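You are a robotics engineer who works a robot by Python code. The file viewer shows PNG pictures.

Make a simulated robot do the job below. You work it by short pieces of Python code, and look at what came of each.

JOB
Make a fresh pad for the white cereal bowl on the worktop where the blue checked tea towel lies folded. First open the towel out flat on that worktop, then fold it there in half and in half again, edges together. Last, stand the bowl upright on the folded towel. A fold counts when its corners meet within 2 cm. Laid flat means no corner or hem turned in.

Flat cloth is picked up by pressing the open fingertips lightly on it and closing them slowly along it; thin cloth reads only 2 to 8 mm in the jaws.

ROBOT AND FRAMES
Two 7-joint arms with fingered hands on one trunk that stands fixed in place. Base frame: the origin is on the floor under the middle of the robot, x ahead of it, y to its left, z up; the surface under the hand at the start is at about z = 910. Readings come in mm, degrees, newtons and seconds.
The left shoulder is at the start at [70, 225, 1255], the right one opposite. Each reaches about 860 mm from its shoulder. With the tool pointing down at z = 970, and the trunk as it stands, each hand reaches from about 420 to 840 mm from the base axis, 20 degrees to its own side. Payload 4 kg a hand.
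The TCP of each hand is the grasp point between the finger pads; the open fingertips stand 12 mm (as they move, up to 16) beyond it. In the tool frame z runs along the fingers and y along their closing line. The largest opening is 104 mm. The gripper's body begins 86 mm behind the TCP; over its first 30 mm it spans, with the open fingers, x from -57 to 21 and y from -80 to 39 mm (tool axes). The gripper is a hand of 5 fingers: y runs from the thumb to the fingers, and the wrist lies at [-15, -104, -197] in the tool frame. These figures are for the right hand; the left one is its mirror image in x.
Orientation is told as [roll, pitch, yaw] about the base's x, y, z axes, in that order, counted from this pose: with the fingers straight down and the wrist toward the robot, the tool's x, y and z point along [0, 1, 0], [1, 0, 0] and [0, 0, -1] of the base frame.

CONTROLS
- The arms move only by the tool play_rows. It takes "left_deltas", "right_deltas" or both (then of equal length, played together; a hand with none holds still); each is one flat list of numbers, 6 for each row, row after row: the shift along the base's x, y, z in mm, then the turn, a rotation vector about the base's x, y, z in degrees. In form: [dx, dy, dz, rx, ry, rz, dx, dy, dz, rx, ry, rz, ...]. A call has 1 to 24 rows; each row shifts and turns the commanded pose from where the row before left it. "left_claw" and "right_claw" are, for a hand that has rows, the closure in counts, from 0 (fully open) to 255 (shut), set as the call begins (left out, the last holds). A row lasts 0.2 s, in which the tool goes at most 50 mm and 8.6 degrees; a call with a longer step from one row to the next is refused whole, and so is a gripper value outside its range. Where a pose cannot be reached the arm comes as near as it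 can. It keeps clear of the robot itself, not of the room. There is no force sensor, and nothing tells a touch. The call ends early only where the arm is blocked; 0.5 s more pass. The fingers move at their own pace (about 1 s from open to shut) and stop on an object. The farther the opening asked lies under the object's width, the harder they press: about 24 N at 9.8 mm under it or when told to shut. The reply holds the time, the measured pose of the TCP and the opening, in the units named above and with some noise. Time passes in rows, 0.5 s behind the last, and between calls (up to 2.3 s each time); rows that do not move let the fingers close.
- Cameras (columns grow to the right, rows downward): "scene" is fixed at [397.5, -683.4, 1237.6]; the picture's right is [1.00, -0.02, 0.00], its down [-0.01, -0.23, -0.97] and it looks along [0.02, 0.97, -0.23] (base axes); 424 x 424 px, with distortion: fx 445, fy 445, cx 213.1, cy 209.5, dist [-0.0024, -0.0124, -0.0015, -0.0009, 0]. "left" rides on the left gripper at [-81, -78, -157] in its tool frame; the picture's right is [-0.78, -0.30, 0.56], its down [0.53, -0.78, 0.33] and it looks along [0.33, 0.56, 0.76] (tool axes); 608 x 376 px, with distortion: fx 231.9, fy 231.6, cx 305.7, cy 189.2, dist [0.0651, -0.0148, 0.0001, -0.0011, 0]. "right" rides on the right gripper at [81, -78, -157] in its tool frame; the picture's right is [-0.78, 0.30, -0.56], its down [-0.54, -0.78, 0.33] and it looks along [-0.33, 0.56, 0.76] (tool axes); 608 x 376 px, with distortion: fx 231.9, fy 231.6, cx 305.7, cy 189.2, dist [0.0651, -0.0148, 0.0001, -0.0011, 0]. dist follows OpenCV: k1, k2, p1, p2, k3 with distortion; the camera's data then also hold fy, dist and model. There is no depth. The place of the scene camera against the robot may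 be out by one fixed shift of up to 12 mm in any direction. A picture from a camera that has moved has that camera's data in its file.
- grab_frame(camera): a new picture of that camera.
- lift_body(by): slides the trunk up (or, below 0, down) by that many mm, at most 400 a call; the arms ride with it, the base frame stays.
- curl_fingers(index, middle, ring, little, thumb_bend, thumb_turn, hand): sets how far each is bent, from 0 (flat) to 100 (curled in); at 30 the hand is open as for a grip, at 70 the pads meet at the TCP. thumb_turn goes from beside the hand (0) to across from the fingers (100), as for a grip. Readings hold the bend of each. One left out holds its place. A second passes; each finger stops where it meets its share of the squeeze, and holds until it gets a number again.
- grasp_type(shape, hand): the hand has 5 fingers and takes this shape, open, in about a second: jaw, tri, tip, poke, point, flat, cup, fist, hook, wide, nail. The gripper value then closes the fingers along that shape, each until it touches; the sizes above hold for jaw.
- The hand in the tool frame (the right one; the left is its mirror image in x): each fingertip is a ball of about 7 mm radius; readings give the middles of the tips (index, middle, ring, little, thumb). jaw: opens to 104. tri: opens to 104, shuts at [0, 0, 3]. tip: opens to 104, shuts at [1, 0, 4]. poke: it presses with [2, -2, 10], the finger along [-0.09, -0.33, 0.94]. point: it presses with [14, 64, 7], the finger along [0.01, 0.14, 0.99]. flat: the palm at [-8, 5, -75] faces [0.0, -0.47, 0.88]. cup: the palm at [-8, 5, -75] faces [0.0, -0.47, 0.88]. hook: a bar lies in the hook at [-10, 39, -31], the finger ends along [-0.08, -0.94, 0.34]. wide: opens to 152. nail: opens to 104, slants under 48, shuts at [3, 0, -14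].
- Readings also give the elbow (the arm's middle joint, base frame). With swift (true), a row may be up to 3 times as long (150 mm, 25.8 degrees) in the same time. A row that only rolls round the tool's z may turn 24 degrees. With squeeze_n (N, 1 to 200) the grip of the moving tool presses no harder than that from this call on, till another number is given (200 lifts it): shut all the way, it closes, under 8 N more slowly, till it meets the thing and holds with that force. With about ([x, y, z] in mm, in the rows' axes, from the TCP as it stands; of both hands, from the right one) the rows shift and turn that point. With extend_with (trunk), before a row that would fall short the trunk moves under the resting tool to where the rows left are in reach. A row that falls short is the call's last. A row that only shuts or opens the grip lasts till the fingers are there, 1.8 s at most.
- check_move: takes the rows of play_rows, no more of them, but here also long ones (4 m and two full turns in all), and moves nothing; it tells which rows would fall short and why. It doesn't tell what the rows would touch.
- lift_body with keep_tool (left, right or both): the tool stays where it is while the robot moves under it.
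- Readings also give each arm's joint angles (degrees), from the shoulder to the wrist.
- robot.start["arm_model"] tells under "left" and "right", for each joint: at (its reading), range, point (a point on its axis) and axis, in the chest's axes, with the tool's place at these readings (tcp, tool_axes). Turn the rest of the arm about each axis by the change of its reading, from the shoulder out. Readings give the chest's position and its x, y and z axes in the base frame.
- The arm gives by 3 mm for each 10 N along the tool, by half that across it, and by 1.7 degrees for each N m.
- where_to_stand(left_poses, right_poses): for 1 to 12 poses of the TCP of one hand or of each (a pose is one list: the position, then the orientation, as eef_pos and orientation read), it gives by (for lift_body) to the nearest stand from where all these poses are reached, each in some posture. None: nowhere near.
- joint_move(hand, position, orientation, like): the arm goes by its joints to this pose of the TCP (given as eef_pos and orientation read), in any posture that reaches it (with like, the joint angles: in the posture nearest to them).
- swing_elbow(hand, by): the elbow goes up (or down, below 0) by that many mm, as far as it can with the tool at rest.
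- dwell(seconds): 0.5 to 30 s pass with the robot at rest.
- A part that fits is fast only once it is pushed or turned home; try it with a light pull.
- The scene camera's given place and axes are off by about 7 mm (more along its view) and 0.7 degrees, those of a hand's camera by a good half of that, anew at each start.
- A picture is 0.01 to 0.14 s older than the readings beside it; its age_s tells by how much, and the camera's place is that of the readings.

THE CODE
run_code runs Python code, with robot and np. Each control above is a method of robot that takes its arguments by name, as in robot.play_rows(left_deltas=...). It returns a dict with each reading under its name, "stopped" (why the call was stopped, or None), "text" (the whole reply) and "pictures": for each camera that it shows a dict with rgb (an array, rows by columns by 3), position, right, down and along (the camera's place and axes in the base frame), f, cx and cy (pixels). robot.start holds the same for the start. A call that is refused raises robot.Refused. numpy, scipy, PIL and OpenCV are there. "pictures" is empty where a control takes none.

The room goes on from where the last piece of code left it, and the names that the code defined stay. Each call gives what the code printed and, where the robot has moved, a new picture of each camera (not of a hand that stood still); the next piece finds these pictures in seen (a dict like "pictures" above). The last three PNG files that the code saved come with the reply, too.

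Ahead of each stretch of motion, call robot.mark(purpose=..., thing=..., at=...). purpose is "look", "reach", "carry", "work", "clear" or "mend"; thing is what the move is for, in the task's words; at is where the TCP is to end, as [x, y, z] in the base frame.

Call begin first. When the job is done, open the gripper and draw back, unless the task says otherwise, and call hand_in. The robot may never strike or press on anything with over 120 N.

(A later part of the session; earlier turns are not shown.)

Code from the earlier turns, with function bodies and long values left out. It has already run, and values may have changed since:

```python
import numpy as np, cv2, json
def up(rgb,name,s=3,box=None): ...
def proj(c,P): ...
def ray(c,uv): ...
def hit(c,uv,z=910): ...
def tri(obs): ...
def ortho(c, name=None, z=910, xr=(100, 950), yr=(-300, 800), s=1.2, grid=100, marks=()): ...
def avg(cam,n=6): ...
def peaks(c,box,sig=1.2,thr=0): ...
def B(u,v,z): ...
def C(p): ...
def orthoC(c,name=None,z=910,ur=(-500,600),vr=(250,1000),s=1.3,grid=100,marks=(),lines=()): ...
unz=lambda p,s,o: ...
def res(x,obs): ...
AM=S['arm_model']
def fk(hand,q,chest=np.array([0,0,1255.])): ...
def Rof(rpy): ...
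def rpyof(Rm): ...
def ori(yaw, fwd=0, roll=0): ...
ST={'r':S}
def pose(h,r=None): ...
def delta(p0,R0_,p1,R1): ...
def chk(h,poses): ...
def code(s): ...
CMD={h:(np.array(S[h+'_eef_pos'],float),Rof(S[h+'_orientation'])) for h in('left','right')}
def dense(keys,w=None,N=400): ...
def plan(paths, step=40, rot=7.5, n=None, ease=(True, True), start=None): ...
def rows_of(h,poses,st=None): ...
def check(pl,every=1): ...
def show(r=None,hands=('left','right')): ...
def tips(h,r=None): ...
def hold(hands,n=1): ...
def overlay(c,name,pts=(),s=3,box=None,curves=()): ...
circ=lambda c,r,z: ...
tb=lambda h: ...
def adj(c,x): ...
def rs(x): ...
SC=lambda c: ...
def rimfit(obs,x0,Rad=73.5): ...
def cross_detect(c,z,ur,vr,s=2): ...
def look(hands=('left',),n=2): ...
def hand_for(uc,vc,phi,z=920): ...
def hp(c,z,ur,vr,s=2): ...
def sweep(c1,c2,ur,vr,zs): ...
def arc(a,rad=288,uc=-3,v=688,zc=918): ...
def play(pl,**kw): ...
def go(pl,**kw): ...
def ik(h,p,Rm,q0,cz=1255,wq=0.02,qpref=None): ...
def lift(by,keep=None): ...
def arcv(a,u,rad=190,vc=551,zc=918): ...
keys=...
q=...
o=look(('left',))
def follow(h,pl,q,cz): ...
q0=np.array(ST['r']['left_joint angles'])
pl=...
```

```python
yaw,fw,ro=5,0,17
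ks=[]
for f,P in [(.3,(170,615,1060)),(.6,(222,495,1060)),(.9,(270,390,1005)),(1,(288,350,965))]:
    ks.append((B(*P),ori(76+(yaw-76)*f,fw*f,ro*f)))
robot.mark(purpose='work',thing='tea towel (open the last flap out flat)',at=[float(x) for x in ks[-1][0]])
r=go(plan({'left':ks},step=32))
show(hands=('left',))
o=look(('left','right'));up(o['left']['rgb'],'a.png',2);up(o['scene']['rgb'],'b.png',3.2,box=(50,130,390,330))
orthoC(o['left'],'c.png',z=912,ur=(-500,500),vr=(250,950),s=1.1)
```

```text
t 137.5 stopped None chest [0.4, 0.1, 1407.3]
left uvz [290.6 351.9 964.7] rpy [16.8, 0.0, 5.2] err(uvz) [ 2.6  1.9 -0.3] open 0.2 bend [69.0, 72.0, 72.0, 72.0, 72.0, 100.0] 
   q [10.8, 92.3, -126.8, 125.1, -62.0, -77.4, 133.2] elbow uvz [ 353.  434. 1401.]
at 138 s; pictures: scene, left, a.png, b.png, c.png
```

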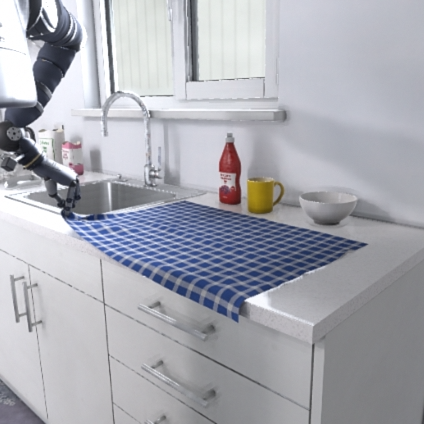

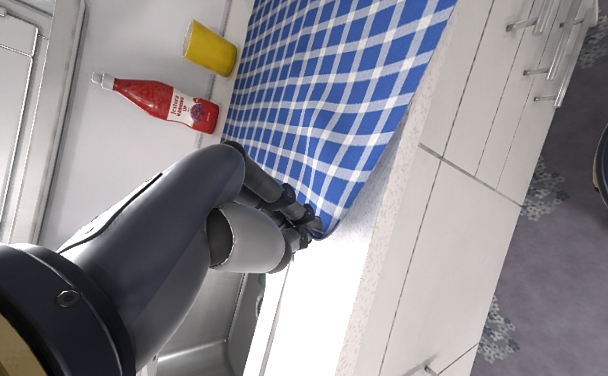

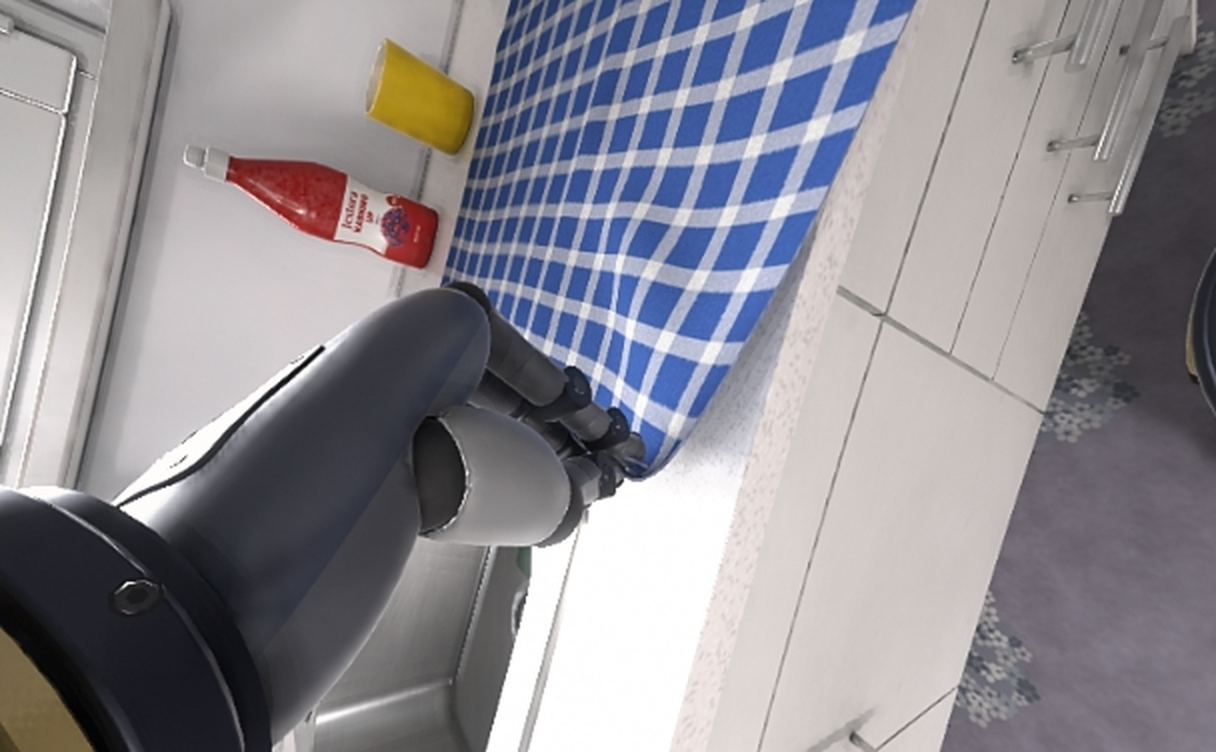

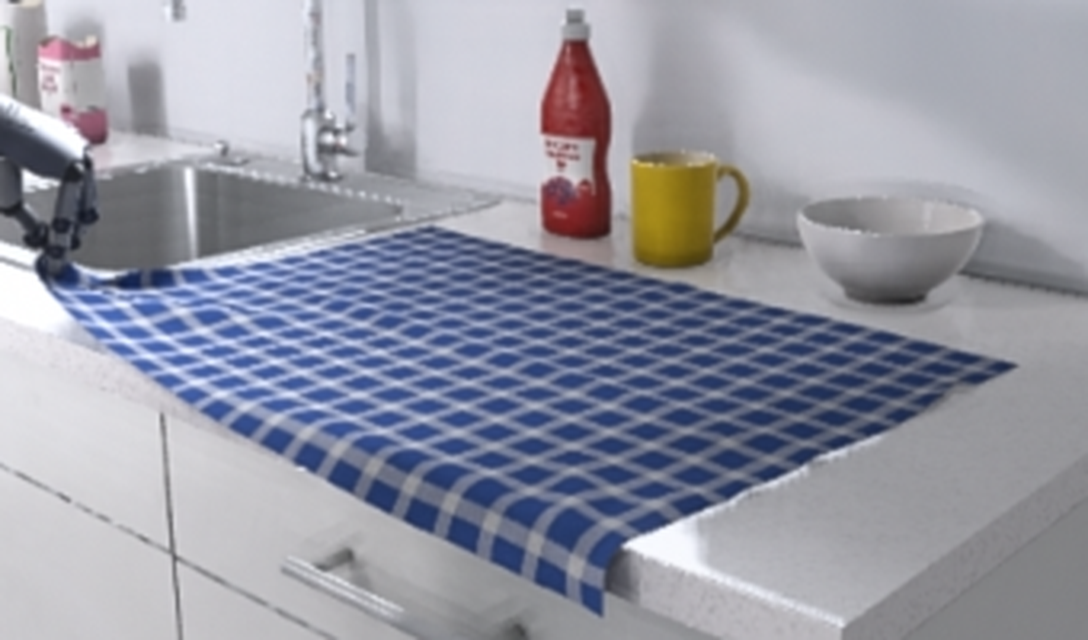

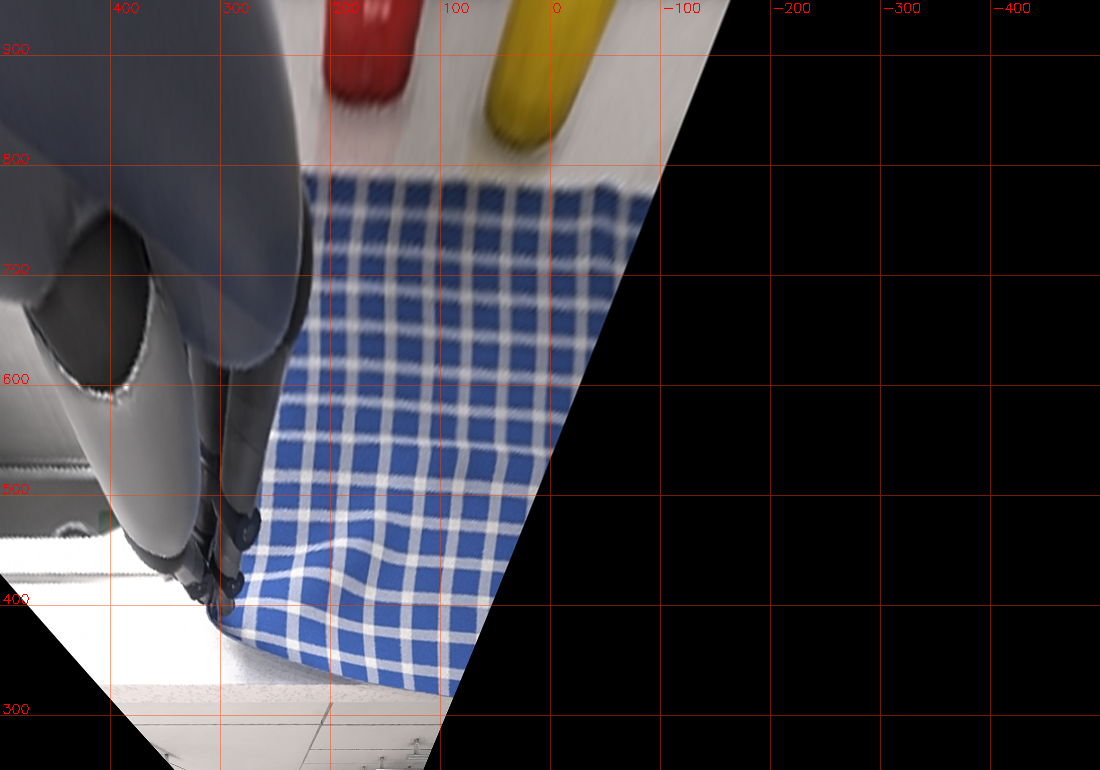

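```python
orthoC(o['right'],'a.png',z=911,ur=(-480,120),vr=(230,900),s=1.6,grid=50)
orthoC(o['scene'],'b.png',z=911,ur=(-480,450),vr=(230,900),s=1.2,grid=100)
up(o['right']['rgb'],'c.png',2)
```

```text
at 138 s; pictures: a.png, b.png, c.png
```

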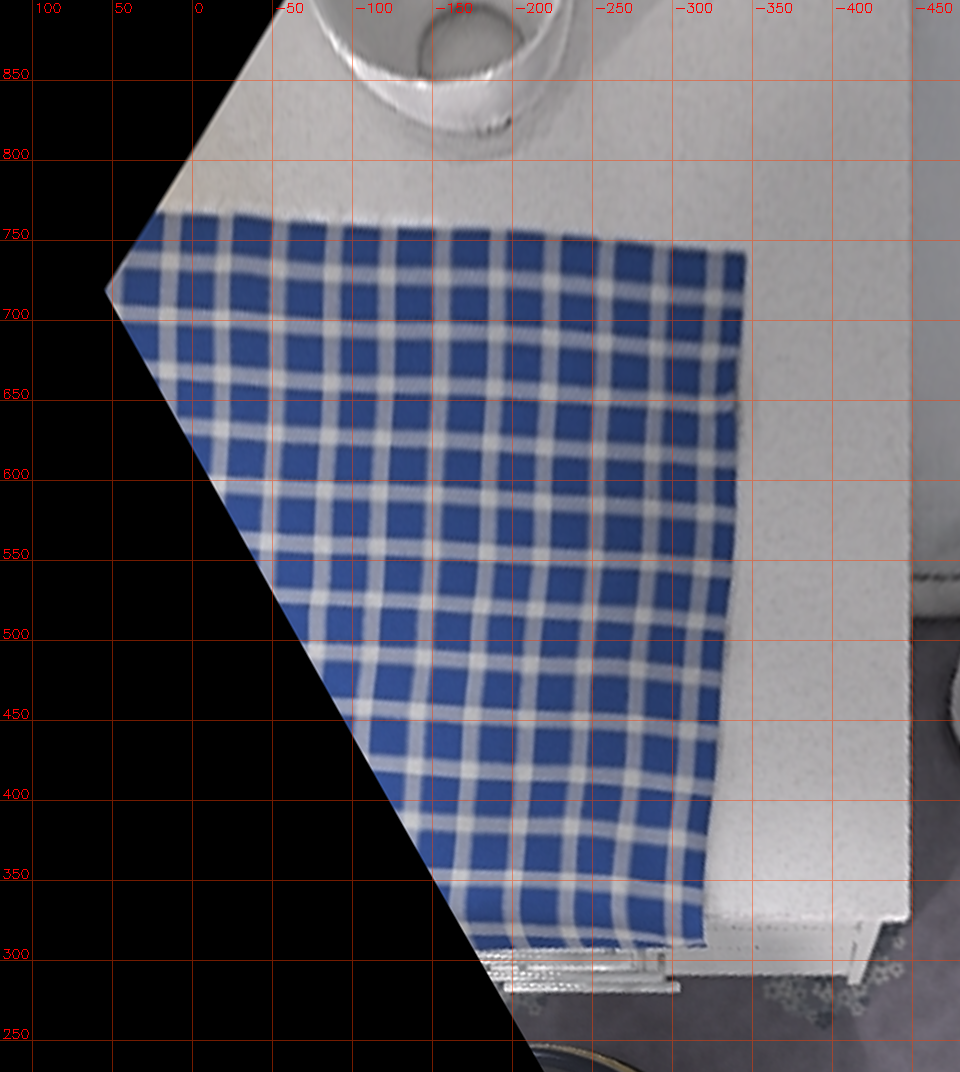

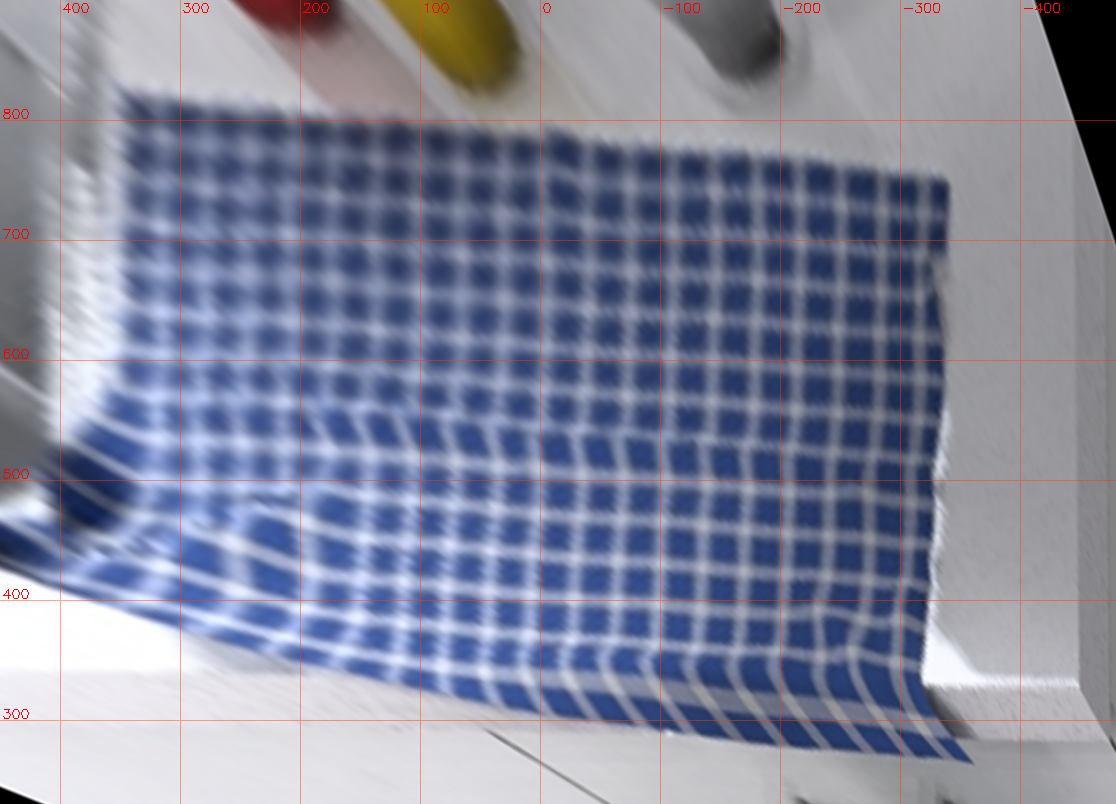

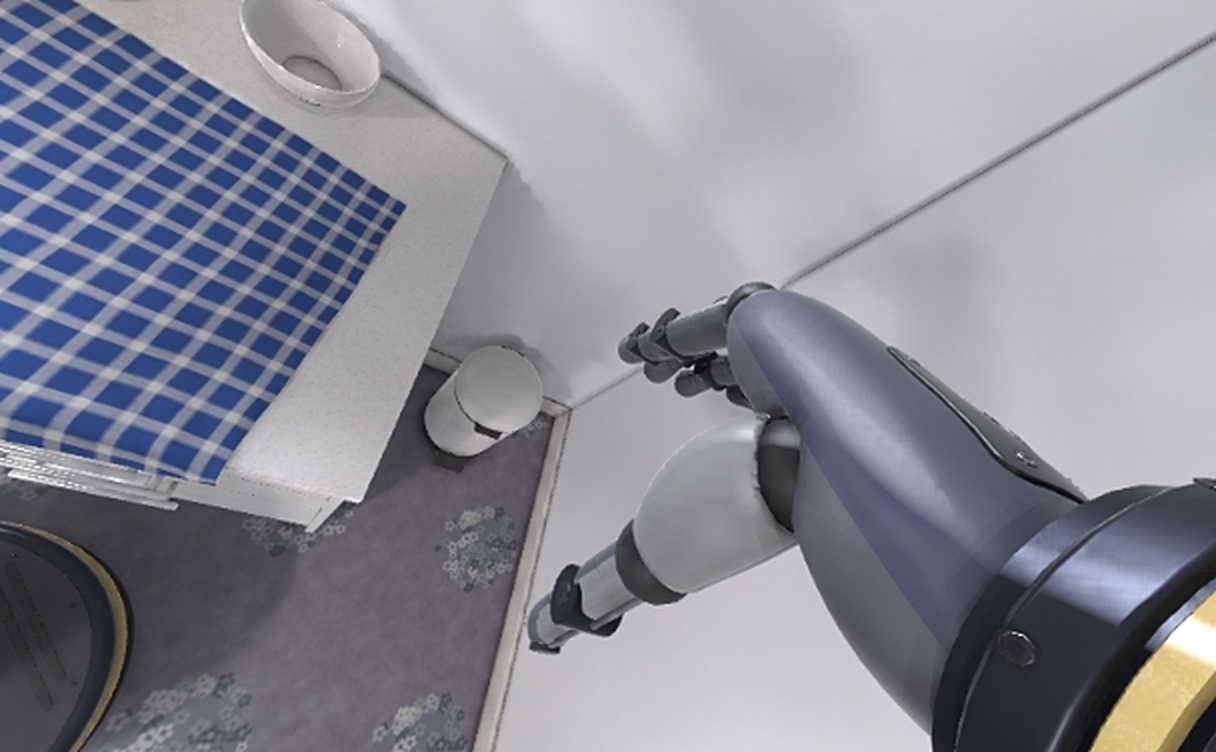

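```python
tgt=B(310,341,936)
robot.mark(purpose='work',thing='tea towel (lay the corner down)',at=[float(x) for x in tgt])
r=go(plan({'left':[(tgt,ori(5,0,17))]},step=20))
o0=look(('left',));up(o0['left']['rgb'],'c.png',4,box=(200,100,440,330))
robot.mark(purpose='clear',thing='tea towel',at=[float(x) for x in tgt])
r=play(hold(['left'],1),left_claw=0)
show(hands=('left',));print(np.round(tips('left')))
o=look(('left',));up(o['left']['rgb'],'a.png',2);up(o['scene']['rgb'],'b.png',3.2,box=(50,130,390,330))
```

```text
t 144.7 stopped None chest [0.2, 0.2, 1407.3]
left uvz [310.7 341.5 934.7] rpy [16.8, 0.0, 5.2] err(uvz) [ 0.7  0.5 -1.3] open 97.2 bend [31.0, 30.0, 30.0, 30.0, 34.0, 97.0] 
   q [8.5, 85.5, -128.1, 117.6, -61.1, -81.0, 137.6] elbow uvz [ 346.  437. 1367.]
[[270. 382. 930.]
 [282. 394. 934.]
 [293. 404. 943.]
 [302. 408. 965.]
 [348. 296. 933.]]
at 145 s; pictures: scene, left, c.png, a.png, b.png
```

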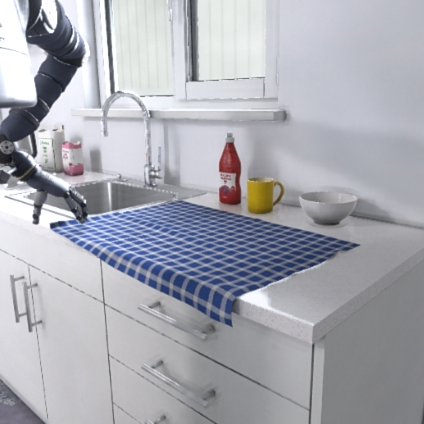

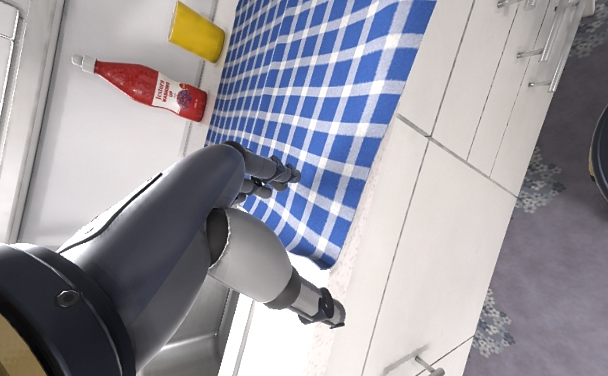

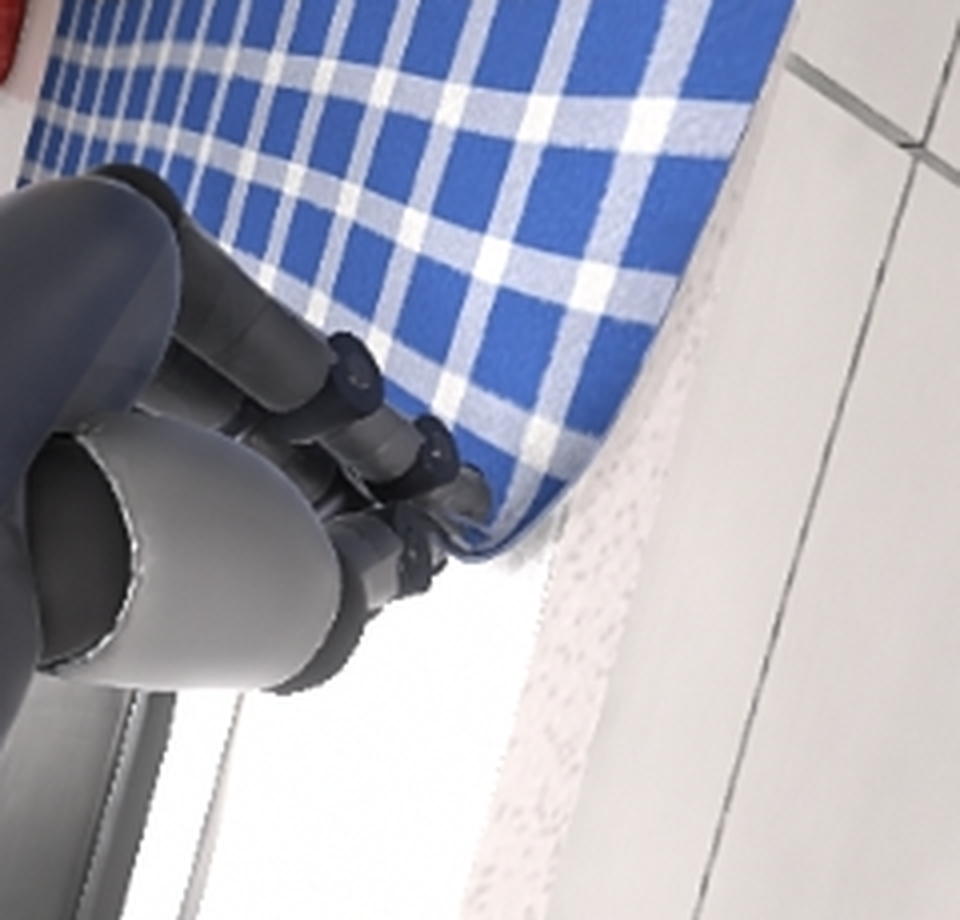

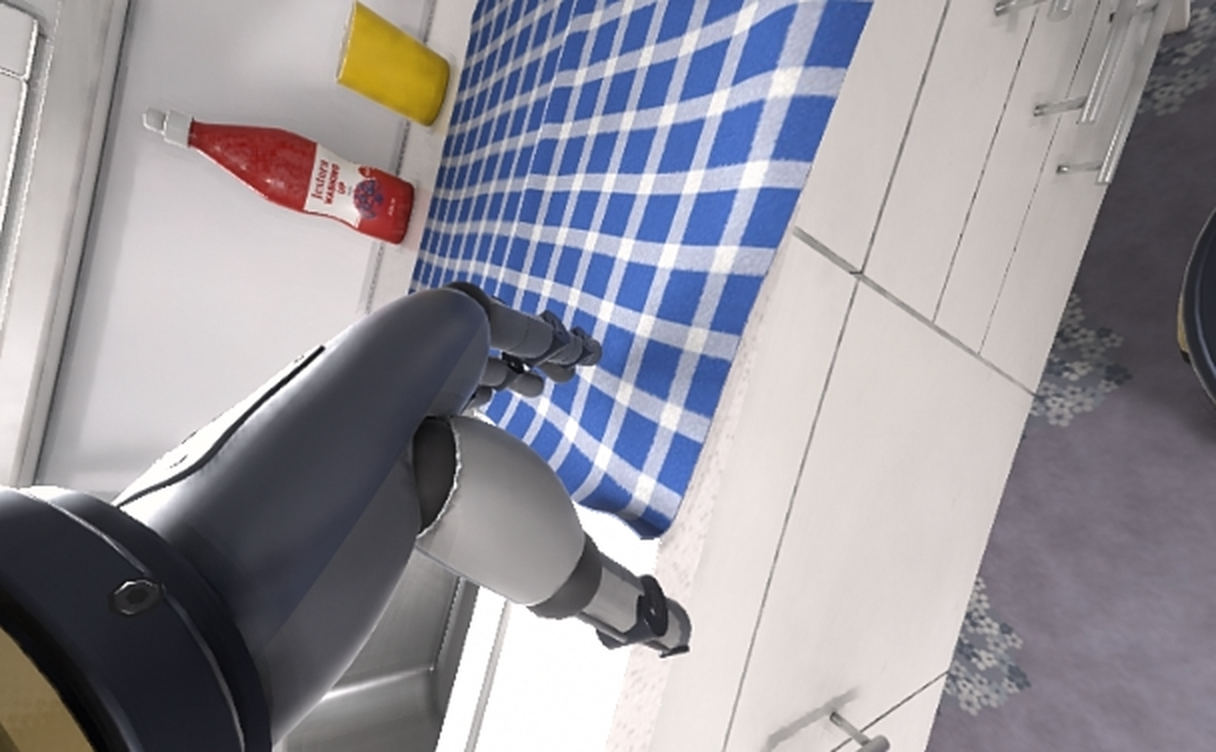

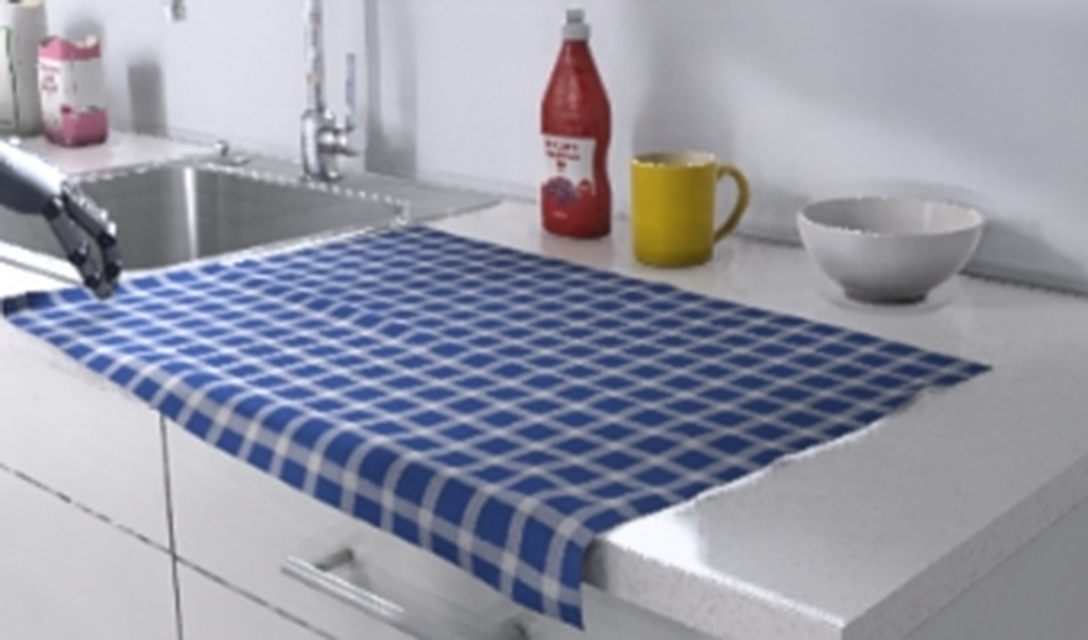

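```python
o=look(('left','right'))
orthoC(o['right'],'a.png',z=911,ur=(-480,120),vr=(230,900),s=1.3,grid=50)
up(o['left']['rgb'],'b.png',8,box=(270,205,380,310))
up(o['scene']['rgb'],'c.png',10,box=(30,195,110,255))
print(ST['r']['t'])
```

```text
144.7
at 148 s; pictures: a.png, b.png, c.png
```

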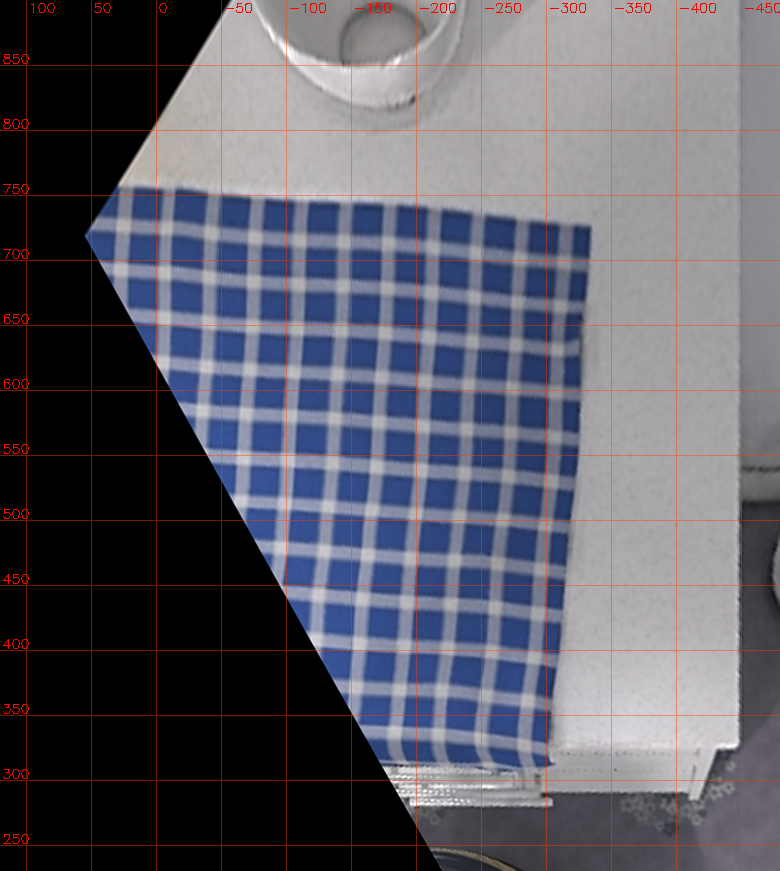

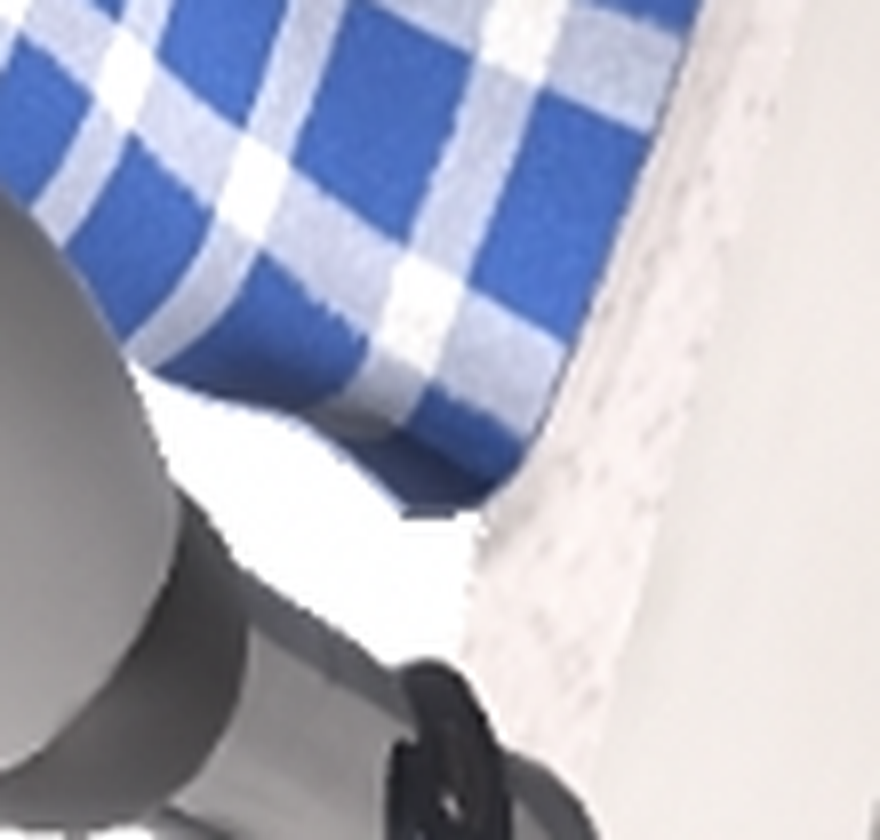

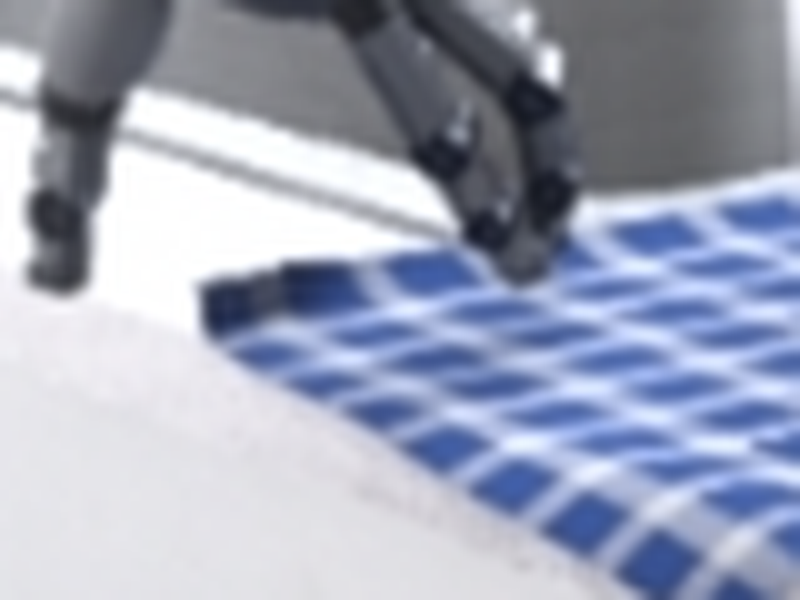

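```python
c1=avg('right',2)
a=orthoC(o['right'],None,z=911,ur=(-400,-100),vr=(400,780),s=2,grid=0).astype(np.float32).mean(2)
b=orthoC(c1,None,z=911,ur=(-400,-100),vr=(400,780),s=2,grid=0).astype(np.float32).mean(2)
print('creep px',cv2.phaseCorrelate(a,b))
qr=np.array(ST['r']['right_joint angles'])
# reach of the right finger tips, jaw and flat
for cz in (1408,1330,1260):
  for nm,tip,fws in (('jaw',np.array([-11,59,4.]),(0,)),('flat',np.array([-11,105,-20.]),(0,10))):
    for fw in fws:
        best=None
        for v in range(560,780,10):
            Rm=ori(40,fw,0);p=B(-275,v,919)-Rm@tip
            q,e,m=ik('right',p,Rm,[60,30,-60,40,-40,60,-120],cz=cz)
            if e<1 and q[3]>18: best=(v,np.round(q),round(m))
        print(cz,nm,fw,best)
```

```text
creep px ((-0.11301877287434081, 0.003010987804088927), 0.952556350785825)
1408 jaw 0 (610, array([  63.,  -21., -114.,   29., -112.,   28., -148.]), 2)
1408 flat 0 (650, array([  58.,  -23., -106.,   23., -118.,   27., -154.]), 0)
1408 flat 10 (650, array([  52.,  -19., -103.,   27., -148.,   18., -132.]), 4)
1330 jaw 0 (640, array([  72.,  -22., -111.,   33., -106.,   34., -150.]), 1)
1330 flat 0 (680, array([  69.,  -23., -111.,   30., -108.,   33., -151.]), 0)
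1330 flat 10 (690, array([  64.,  -21., -109.,   31., -130.,   23., -136.]), 2)
1260 jaw 0 (660, array([  78.,  -23., -103.,   33., -105.,   42., -154.]), 0)
1260 flat 0 (700, array([  76.,  -23., -105.,   33., -106.,   39., -153.]), 0)
1260 flat 10 (720, array([  67.,  -23.,  -92.,   30., -130.,   31., -149.]), 0)
at 150 s; pictures: none, as the robot has not moved
```

```python
PL=B(230,580,938);PR=B(-252,480,938)
robot.mark(purpose='reach',thing='tea towel (to slide it fully onto the worktop)',at=[float(x) for x in PL])
pl=plan({'left':[(B(296,385,975),ori(12,0,13)),(B(245,545,985),ori(35,0,2)),(PL,ori(41,0,0))],
         'right':[(B(-420,345,1240),ori(35,0,0)),(B(-280,458,1010),ori(36,0,0)),(PR,ori(36,0,0))]},step=45)
print(len(pl['left']))
r=go(pl)
show()
o=look(('left','right'))
orthoC(o['right'],'a.png',z=911,ur=(-480,420),vr=(230,900),s=1.2,grid=50)
orthoC(o['left'],'b.png',z=911,ur=(-480,420),vr=(230,900),s=1.2,grid=50)
up(o['scene']['rgb'],'c.png',3,box=(30,100,390,330))
```

```text
14
t 153.3 stopped None chest [0.0, -0.4, 1406.3]
left uvz [229.5 579.9 939.7] rpy [-0.1, 0.0, 41.0] err(uvz) [-0.5 -0.1  1.7] open 97.2 bend [31.0, 30.0, 30.0, 30.0, 34.0, 97.0] 
   q [17.9, 97.5, -89.9, 108.3, -18.8, -35.9, 144.9] elbow uvz [ 346.  437. 1428.]
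right uvz [-252.   478.9  942.1] rpy [-0.2, 0.1, 36.0] err(uvz) [-0.  -1.1  4.1] open 103.6 bend [30.0, 30.0, 30.0, 30.0, 30.0, 97.0] 
   q [61.7, -2.6, -101.6, 67.5, -146.6, 46.5, -121.3] elbow uvz [-388.  117. 1245.]
at 154 s; pictures: scene, right, left, a.png, b.png, c.png
```

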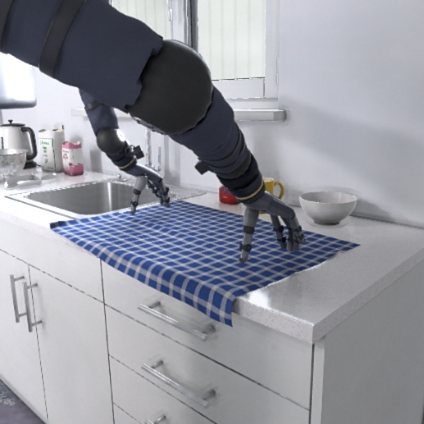

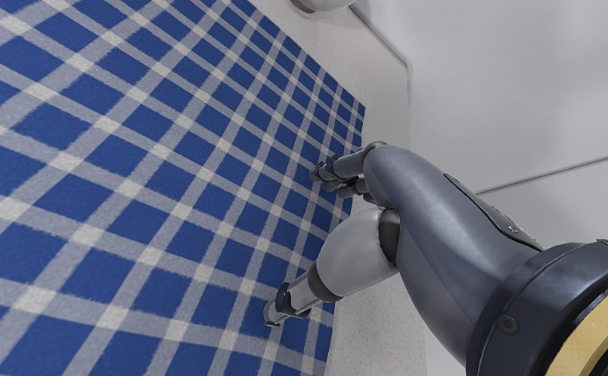

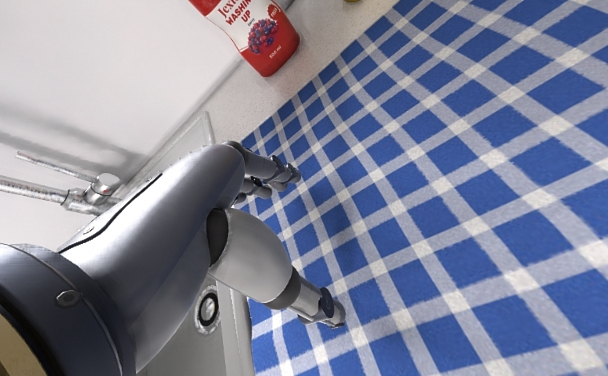

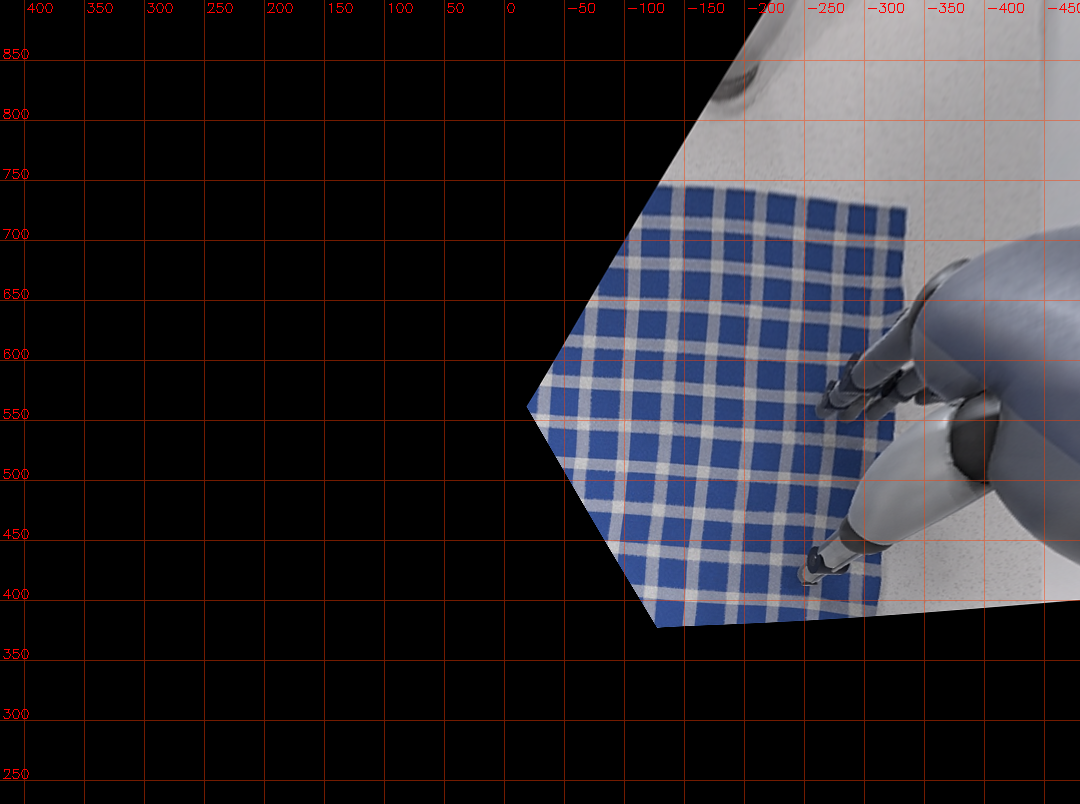

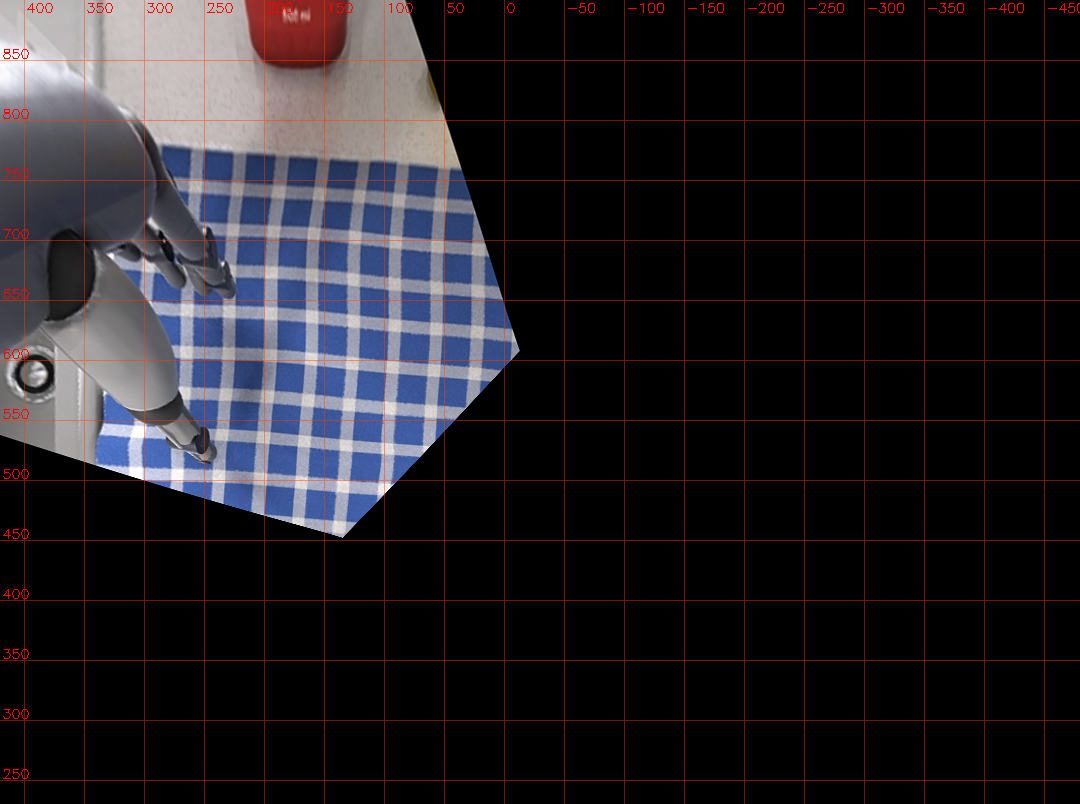

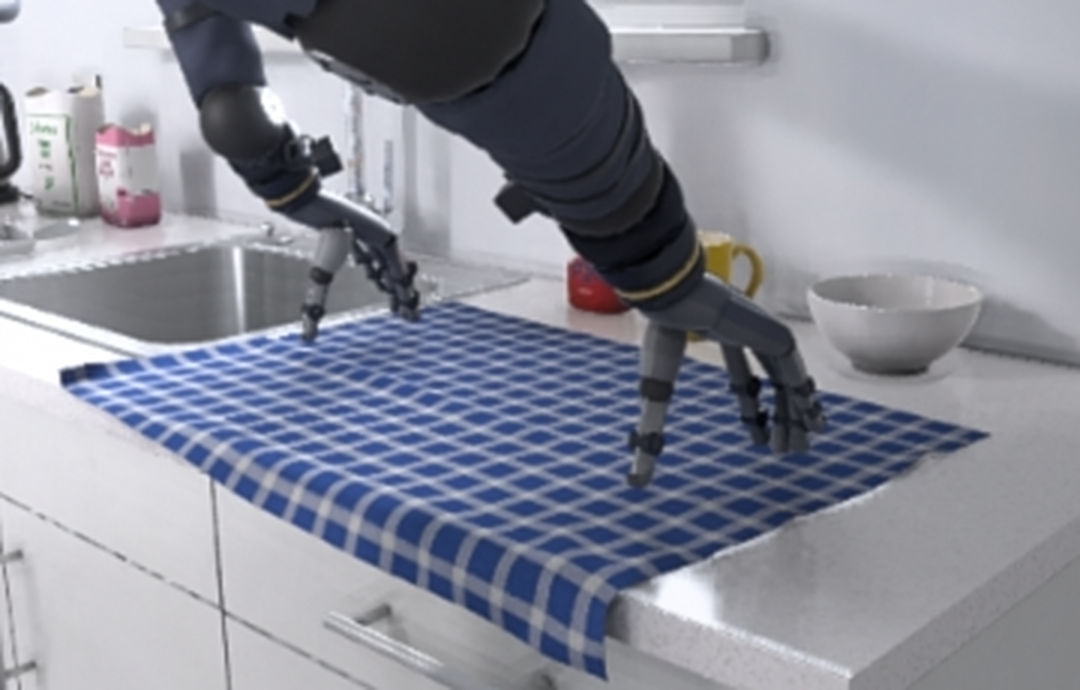

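```python
robot.mark(purpose='work',thing='tea towel (slide it fully onto the worktop)',at=[float(x) for x in B(213,600,921.5)])
r=play(plan({'left':[(B(230,580,921.3),ori(41,0,0))],'right':[(B(-252,480,921.0),ori(36,0,0))]},step=10))
show();print(np.round(tips('left'),1)[:,2],np.round(tips('right'),1)[:,2])
ez=[C(pose(h)[0]-CMD[h][0])[2] for h in ('left','right')]
if min(ez)>0.8 and max(ez)<6:
    pl=plan({'left':[(B(213,599,921.3),ori(45.5,0,0))],'right':[(B(-276,540,921.0),ori(40.5,0,0))]},step=10)
    r=go(pl);show()
o=look(('left','right'))
orthoC(o['right'],'a.png',z=911,ur=(-480,20),vr=(380,900),s=1.6,grid=50)
orthoC(o['left'],'b.png',z=911,ur=(-80,420),vr=(380,900),s=1.6,grid=50)
up(o['scene']['rgb'],'c.png',3,box=(30,100,390,330))
```

```text
t 155.3 stopped None chest [-0.4, -0.1, 1407.2]
left uvz [229.7 581.4 922.1] rpy [-0.2, -0.2, 40.9] err(uvz) [-0.3  1.4  0.8] open 97.1 bend [31.0, 30.0, 30.0, 30.0, 34.0, 97.0] 
   q [17.7, 94.6, -90.6, 105.6, -20.2, -36.5, 146.3] elbow uvz [ 346.  442. 1413.]
right uvz [-253.1  479.8  922.7] rpy [-0.2, 0.1, 36.0] err(uvz) [-1.1 -0.2  1.7] open 103.6 bend [30.0, 30.0, 30.0, 30.0, 30.0, 97.0] 
   q [55.2, -3.0, -94.6, 63.8, -151.0, 46.6, -127.7] elbow uvz [-375.  107. 1217.]
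[919.2 918.1 922.9 941.1 920.6] [919.8 918.4 923.  941.  920.9]
t 157.7 stopped None chest [-0.3, 0.2, 1406.9]
left uvz [214.5 599.5 921.4] rpy [0.0, -0.3, 45.3] err(uvz) [1.5 0.5 0.1] open 96.4 bend [31.0, 30.0, 30.0, 30.0, 34.0, 97.0] 
   q [19.2, 92.8, -87.2, 104.8, -8.8, -38.0, 138.6] elbow uvz [ 341.  444. 1404.]
right uvz [-276.4  538.9  923. ] rpy [0.1, 0.0, 40.6] err(uvz) [-0.4 -1.1  2. ] open 103.6 bend [30.0, 30.0, 30.0, 30.0, 30.0, 97.0] 
   q [57.4, -14.5, -91.7, 37.1, -132.5, 34.8, -152.8] elbow uvz [-324.  153. 1239.]
at 158 s; pictures: scene, right, left, a.png, b.png, c.png
```

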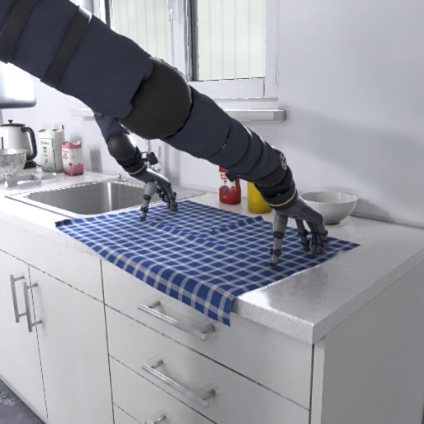

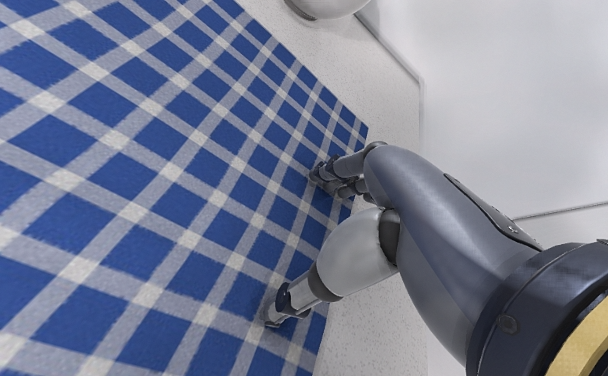

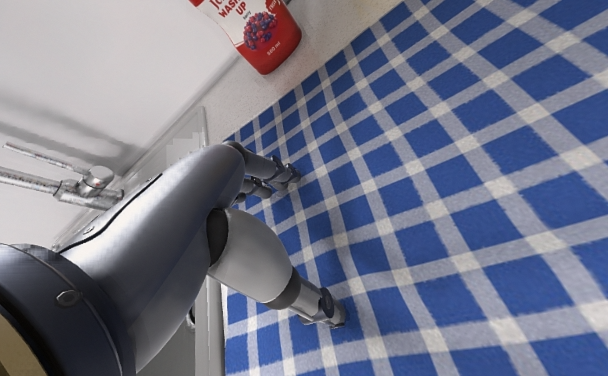

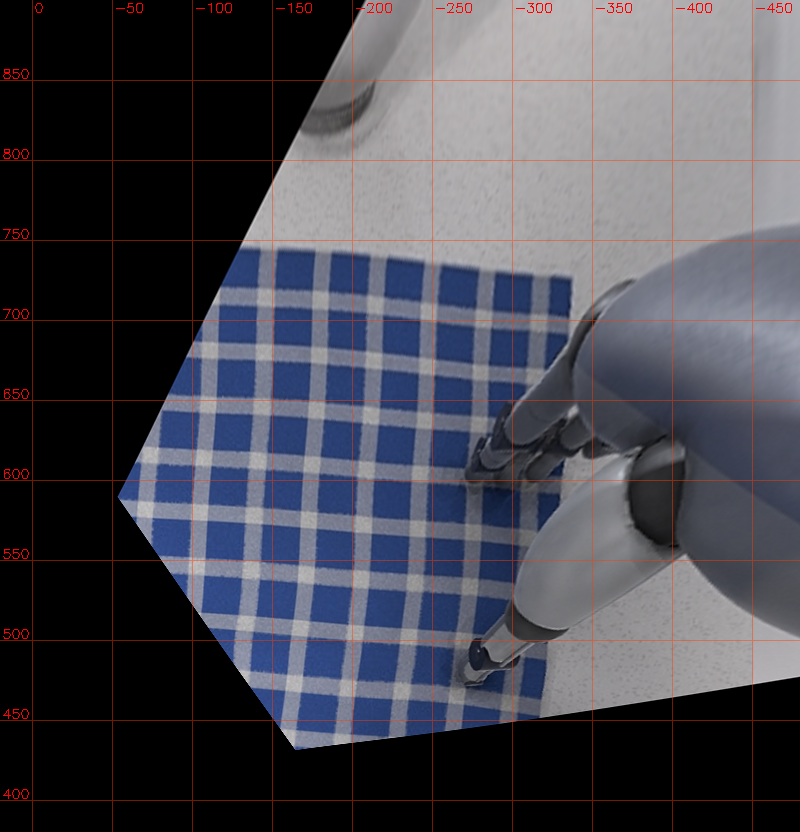

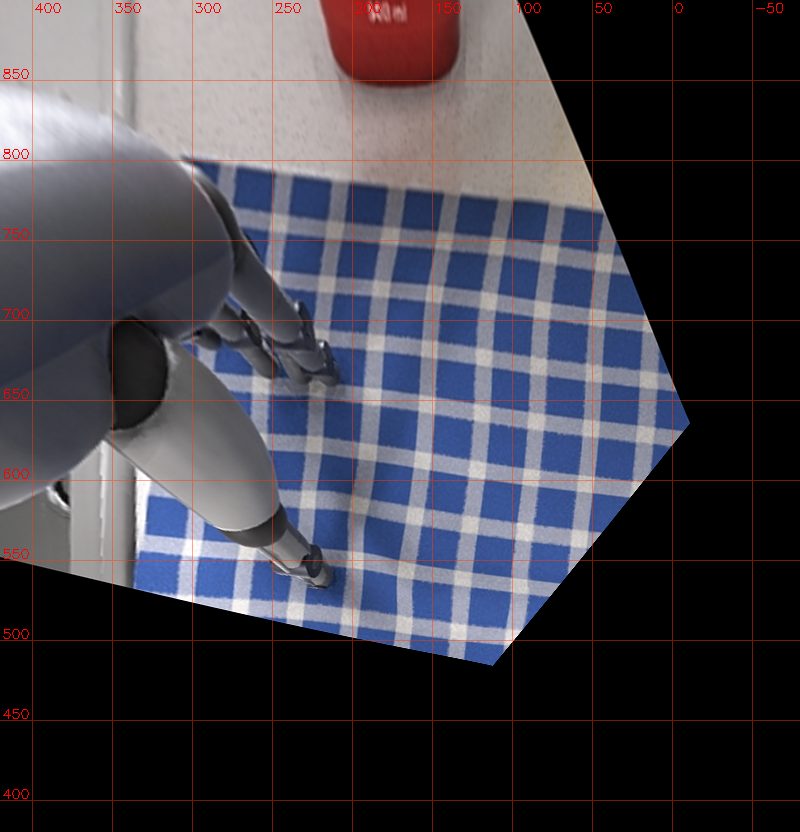

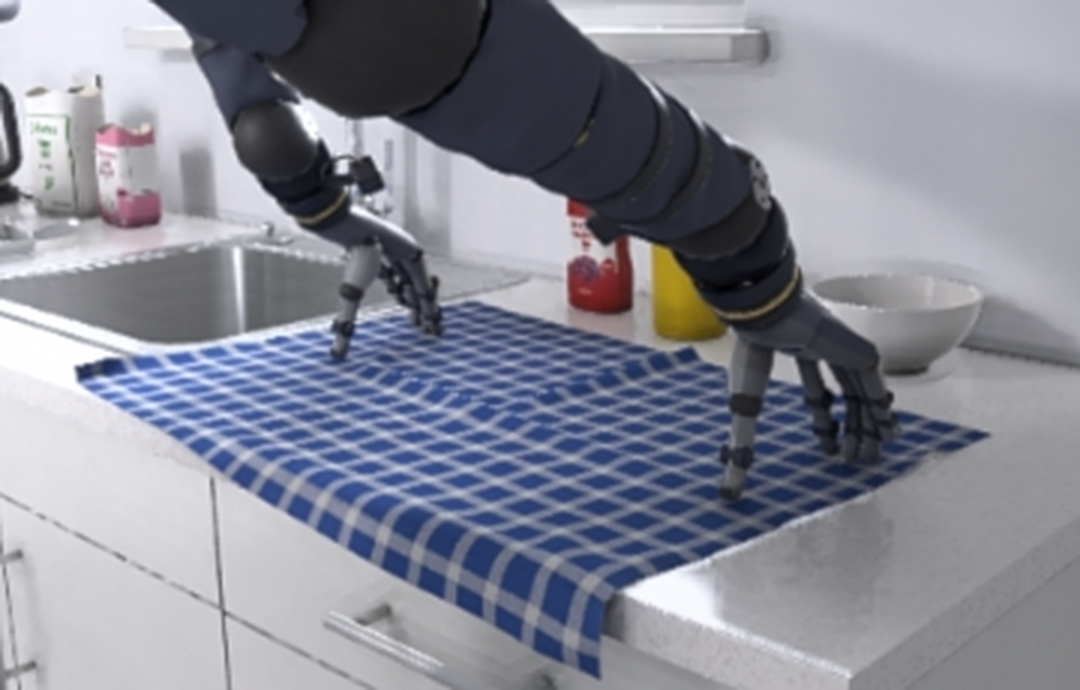

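```python
robot.mark(purpose='mend',thing='tea towel (right fingertips did not take it along)',at=[float(x) for x in B(-255,482,920)])
r=go(plan({'right':[(B(-268,520,932),ori(39,0,0)),(B(-257,488,932),ori(36.5,0,0)),(B(-255,482,923),ori(36,0,0))]},step=20))
for z in (None,920.5,918.5):
    if z: r=play({'right':[(B(-255,482,z),ori(36,0,0))]})
    print(z,np.round(C(pose('right')[0]),1),ST['r']['right_orientation'],np.round(tips('right'),1)[:,2],ST['r']['right_bend'])
    e=C(pose('right')[0]-CMD['right'][0])[2]
    if e>3.2: break
o=look(('right',));up(o['right']['rgb'],'a.png',4,box=(220,120,420,350))
```

```text
None [-254.7  482.   924.4] [0.1, 0.0, 36.2] [921.6 920.2 924.7 942.5 922.5] [30.0, 30.0, 30.0, 30.0, 30.0, 97.0]
920.5 [-256.6  481.9  922.2] [0.0, -0.1, 36.2] [919.5 918.1 922.6 940.5 920.2] [30.0, 30.0, 30.0, 30.0, 30.0, 97.0]
918.5 [-254.6  483.6  920.6] [0.0, -0.4, 36.3] [918.2 916.8 921.3 939.2 918.3] [30.0, 30.0, 30.0, 30.0, 30.0, 97.0]
at 162 s; pictures: scene, right, a.png
```

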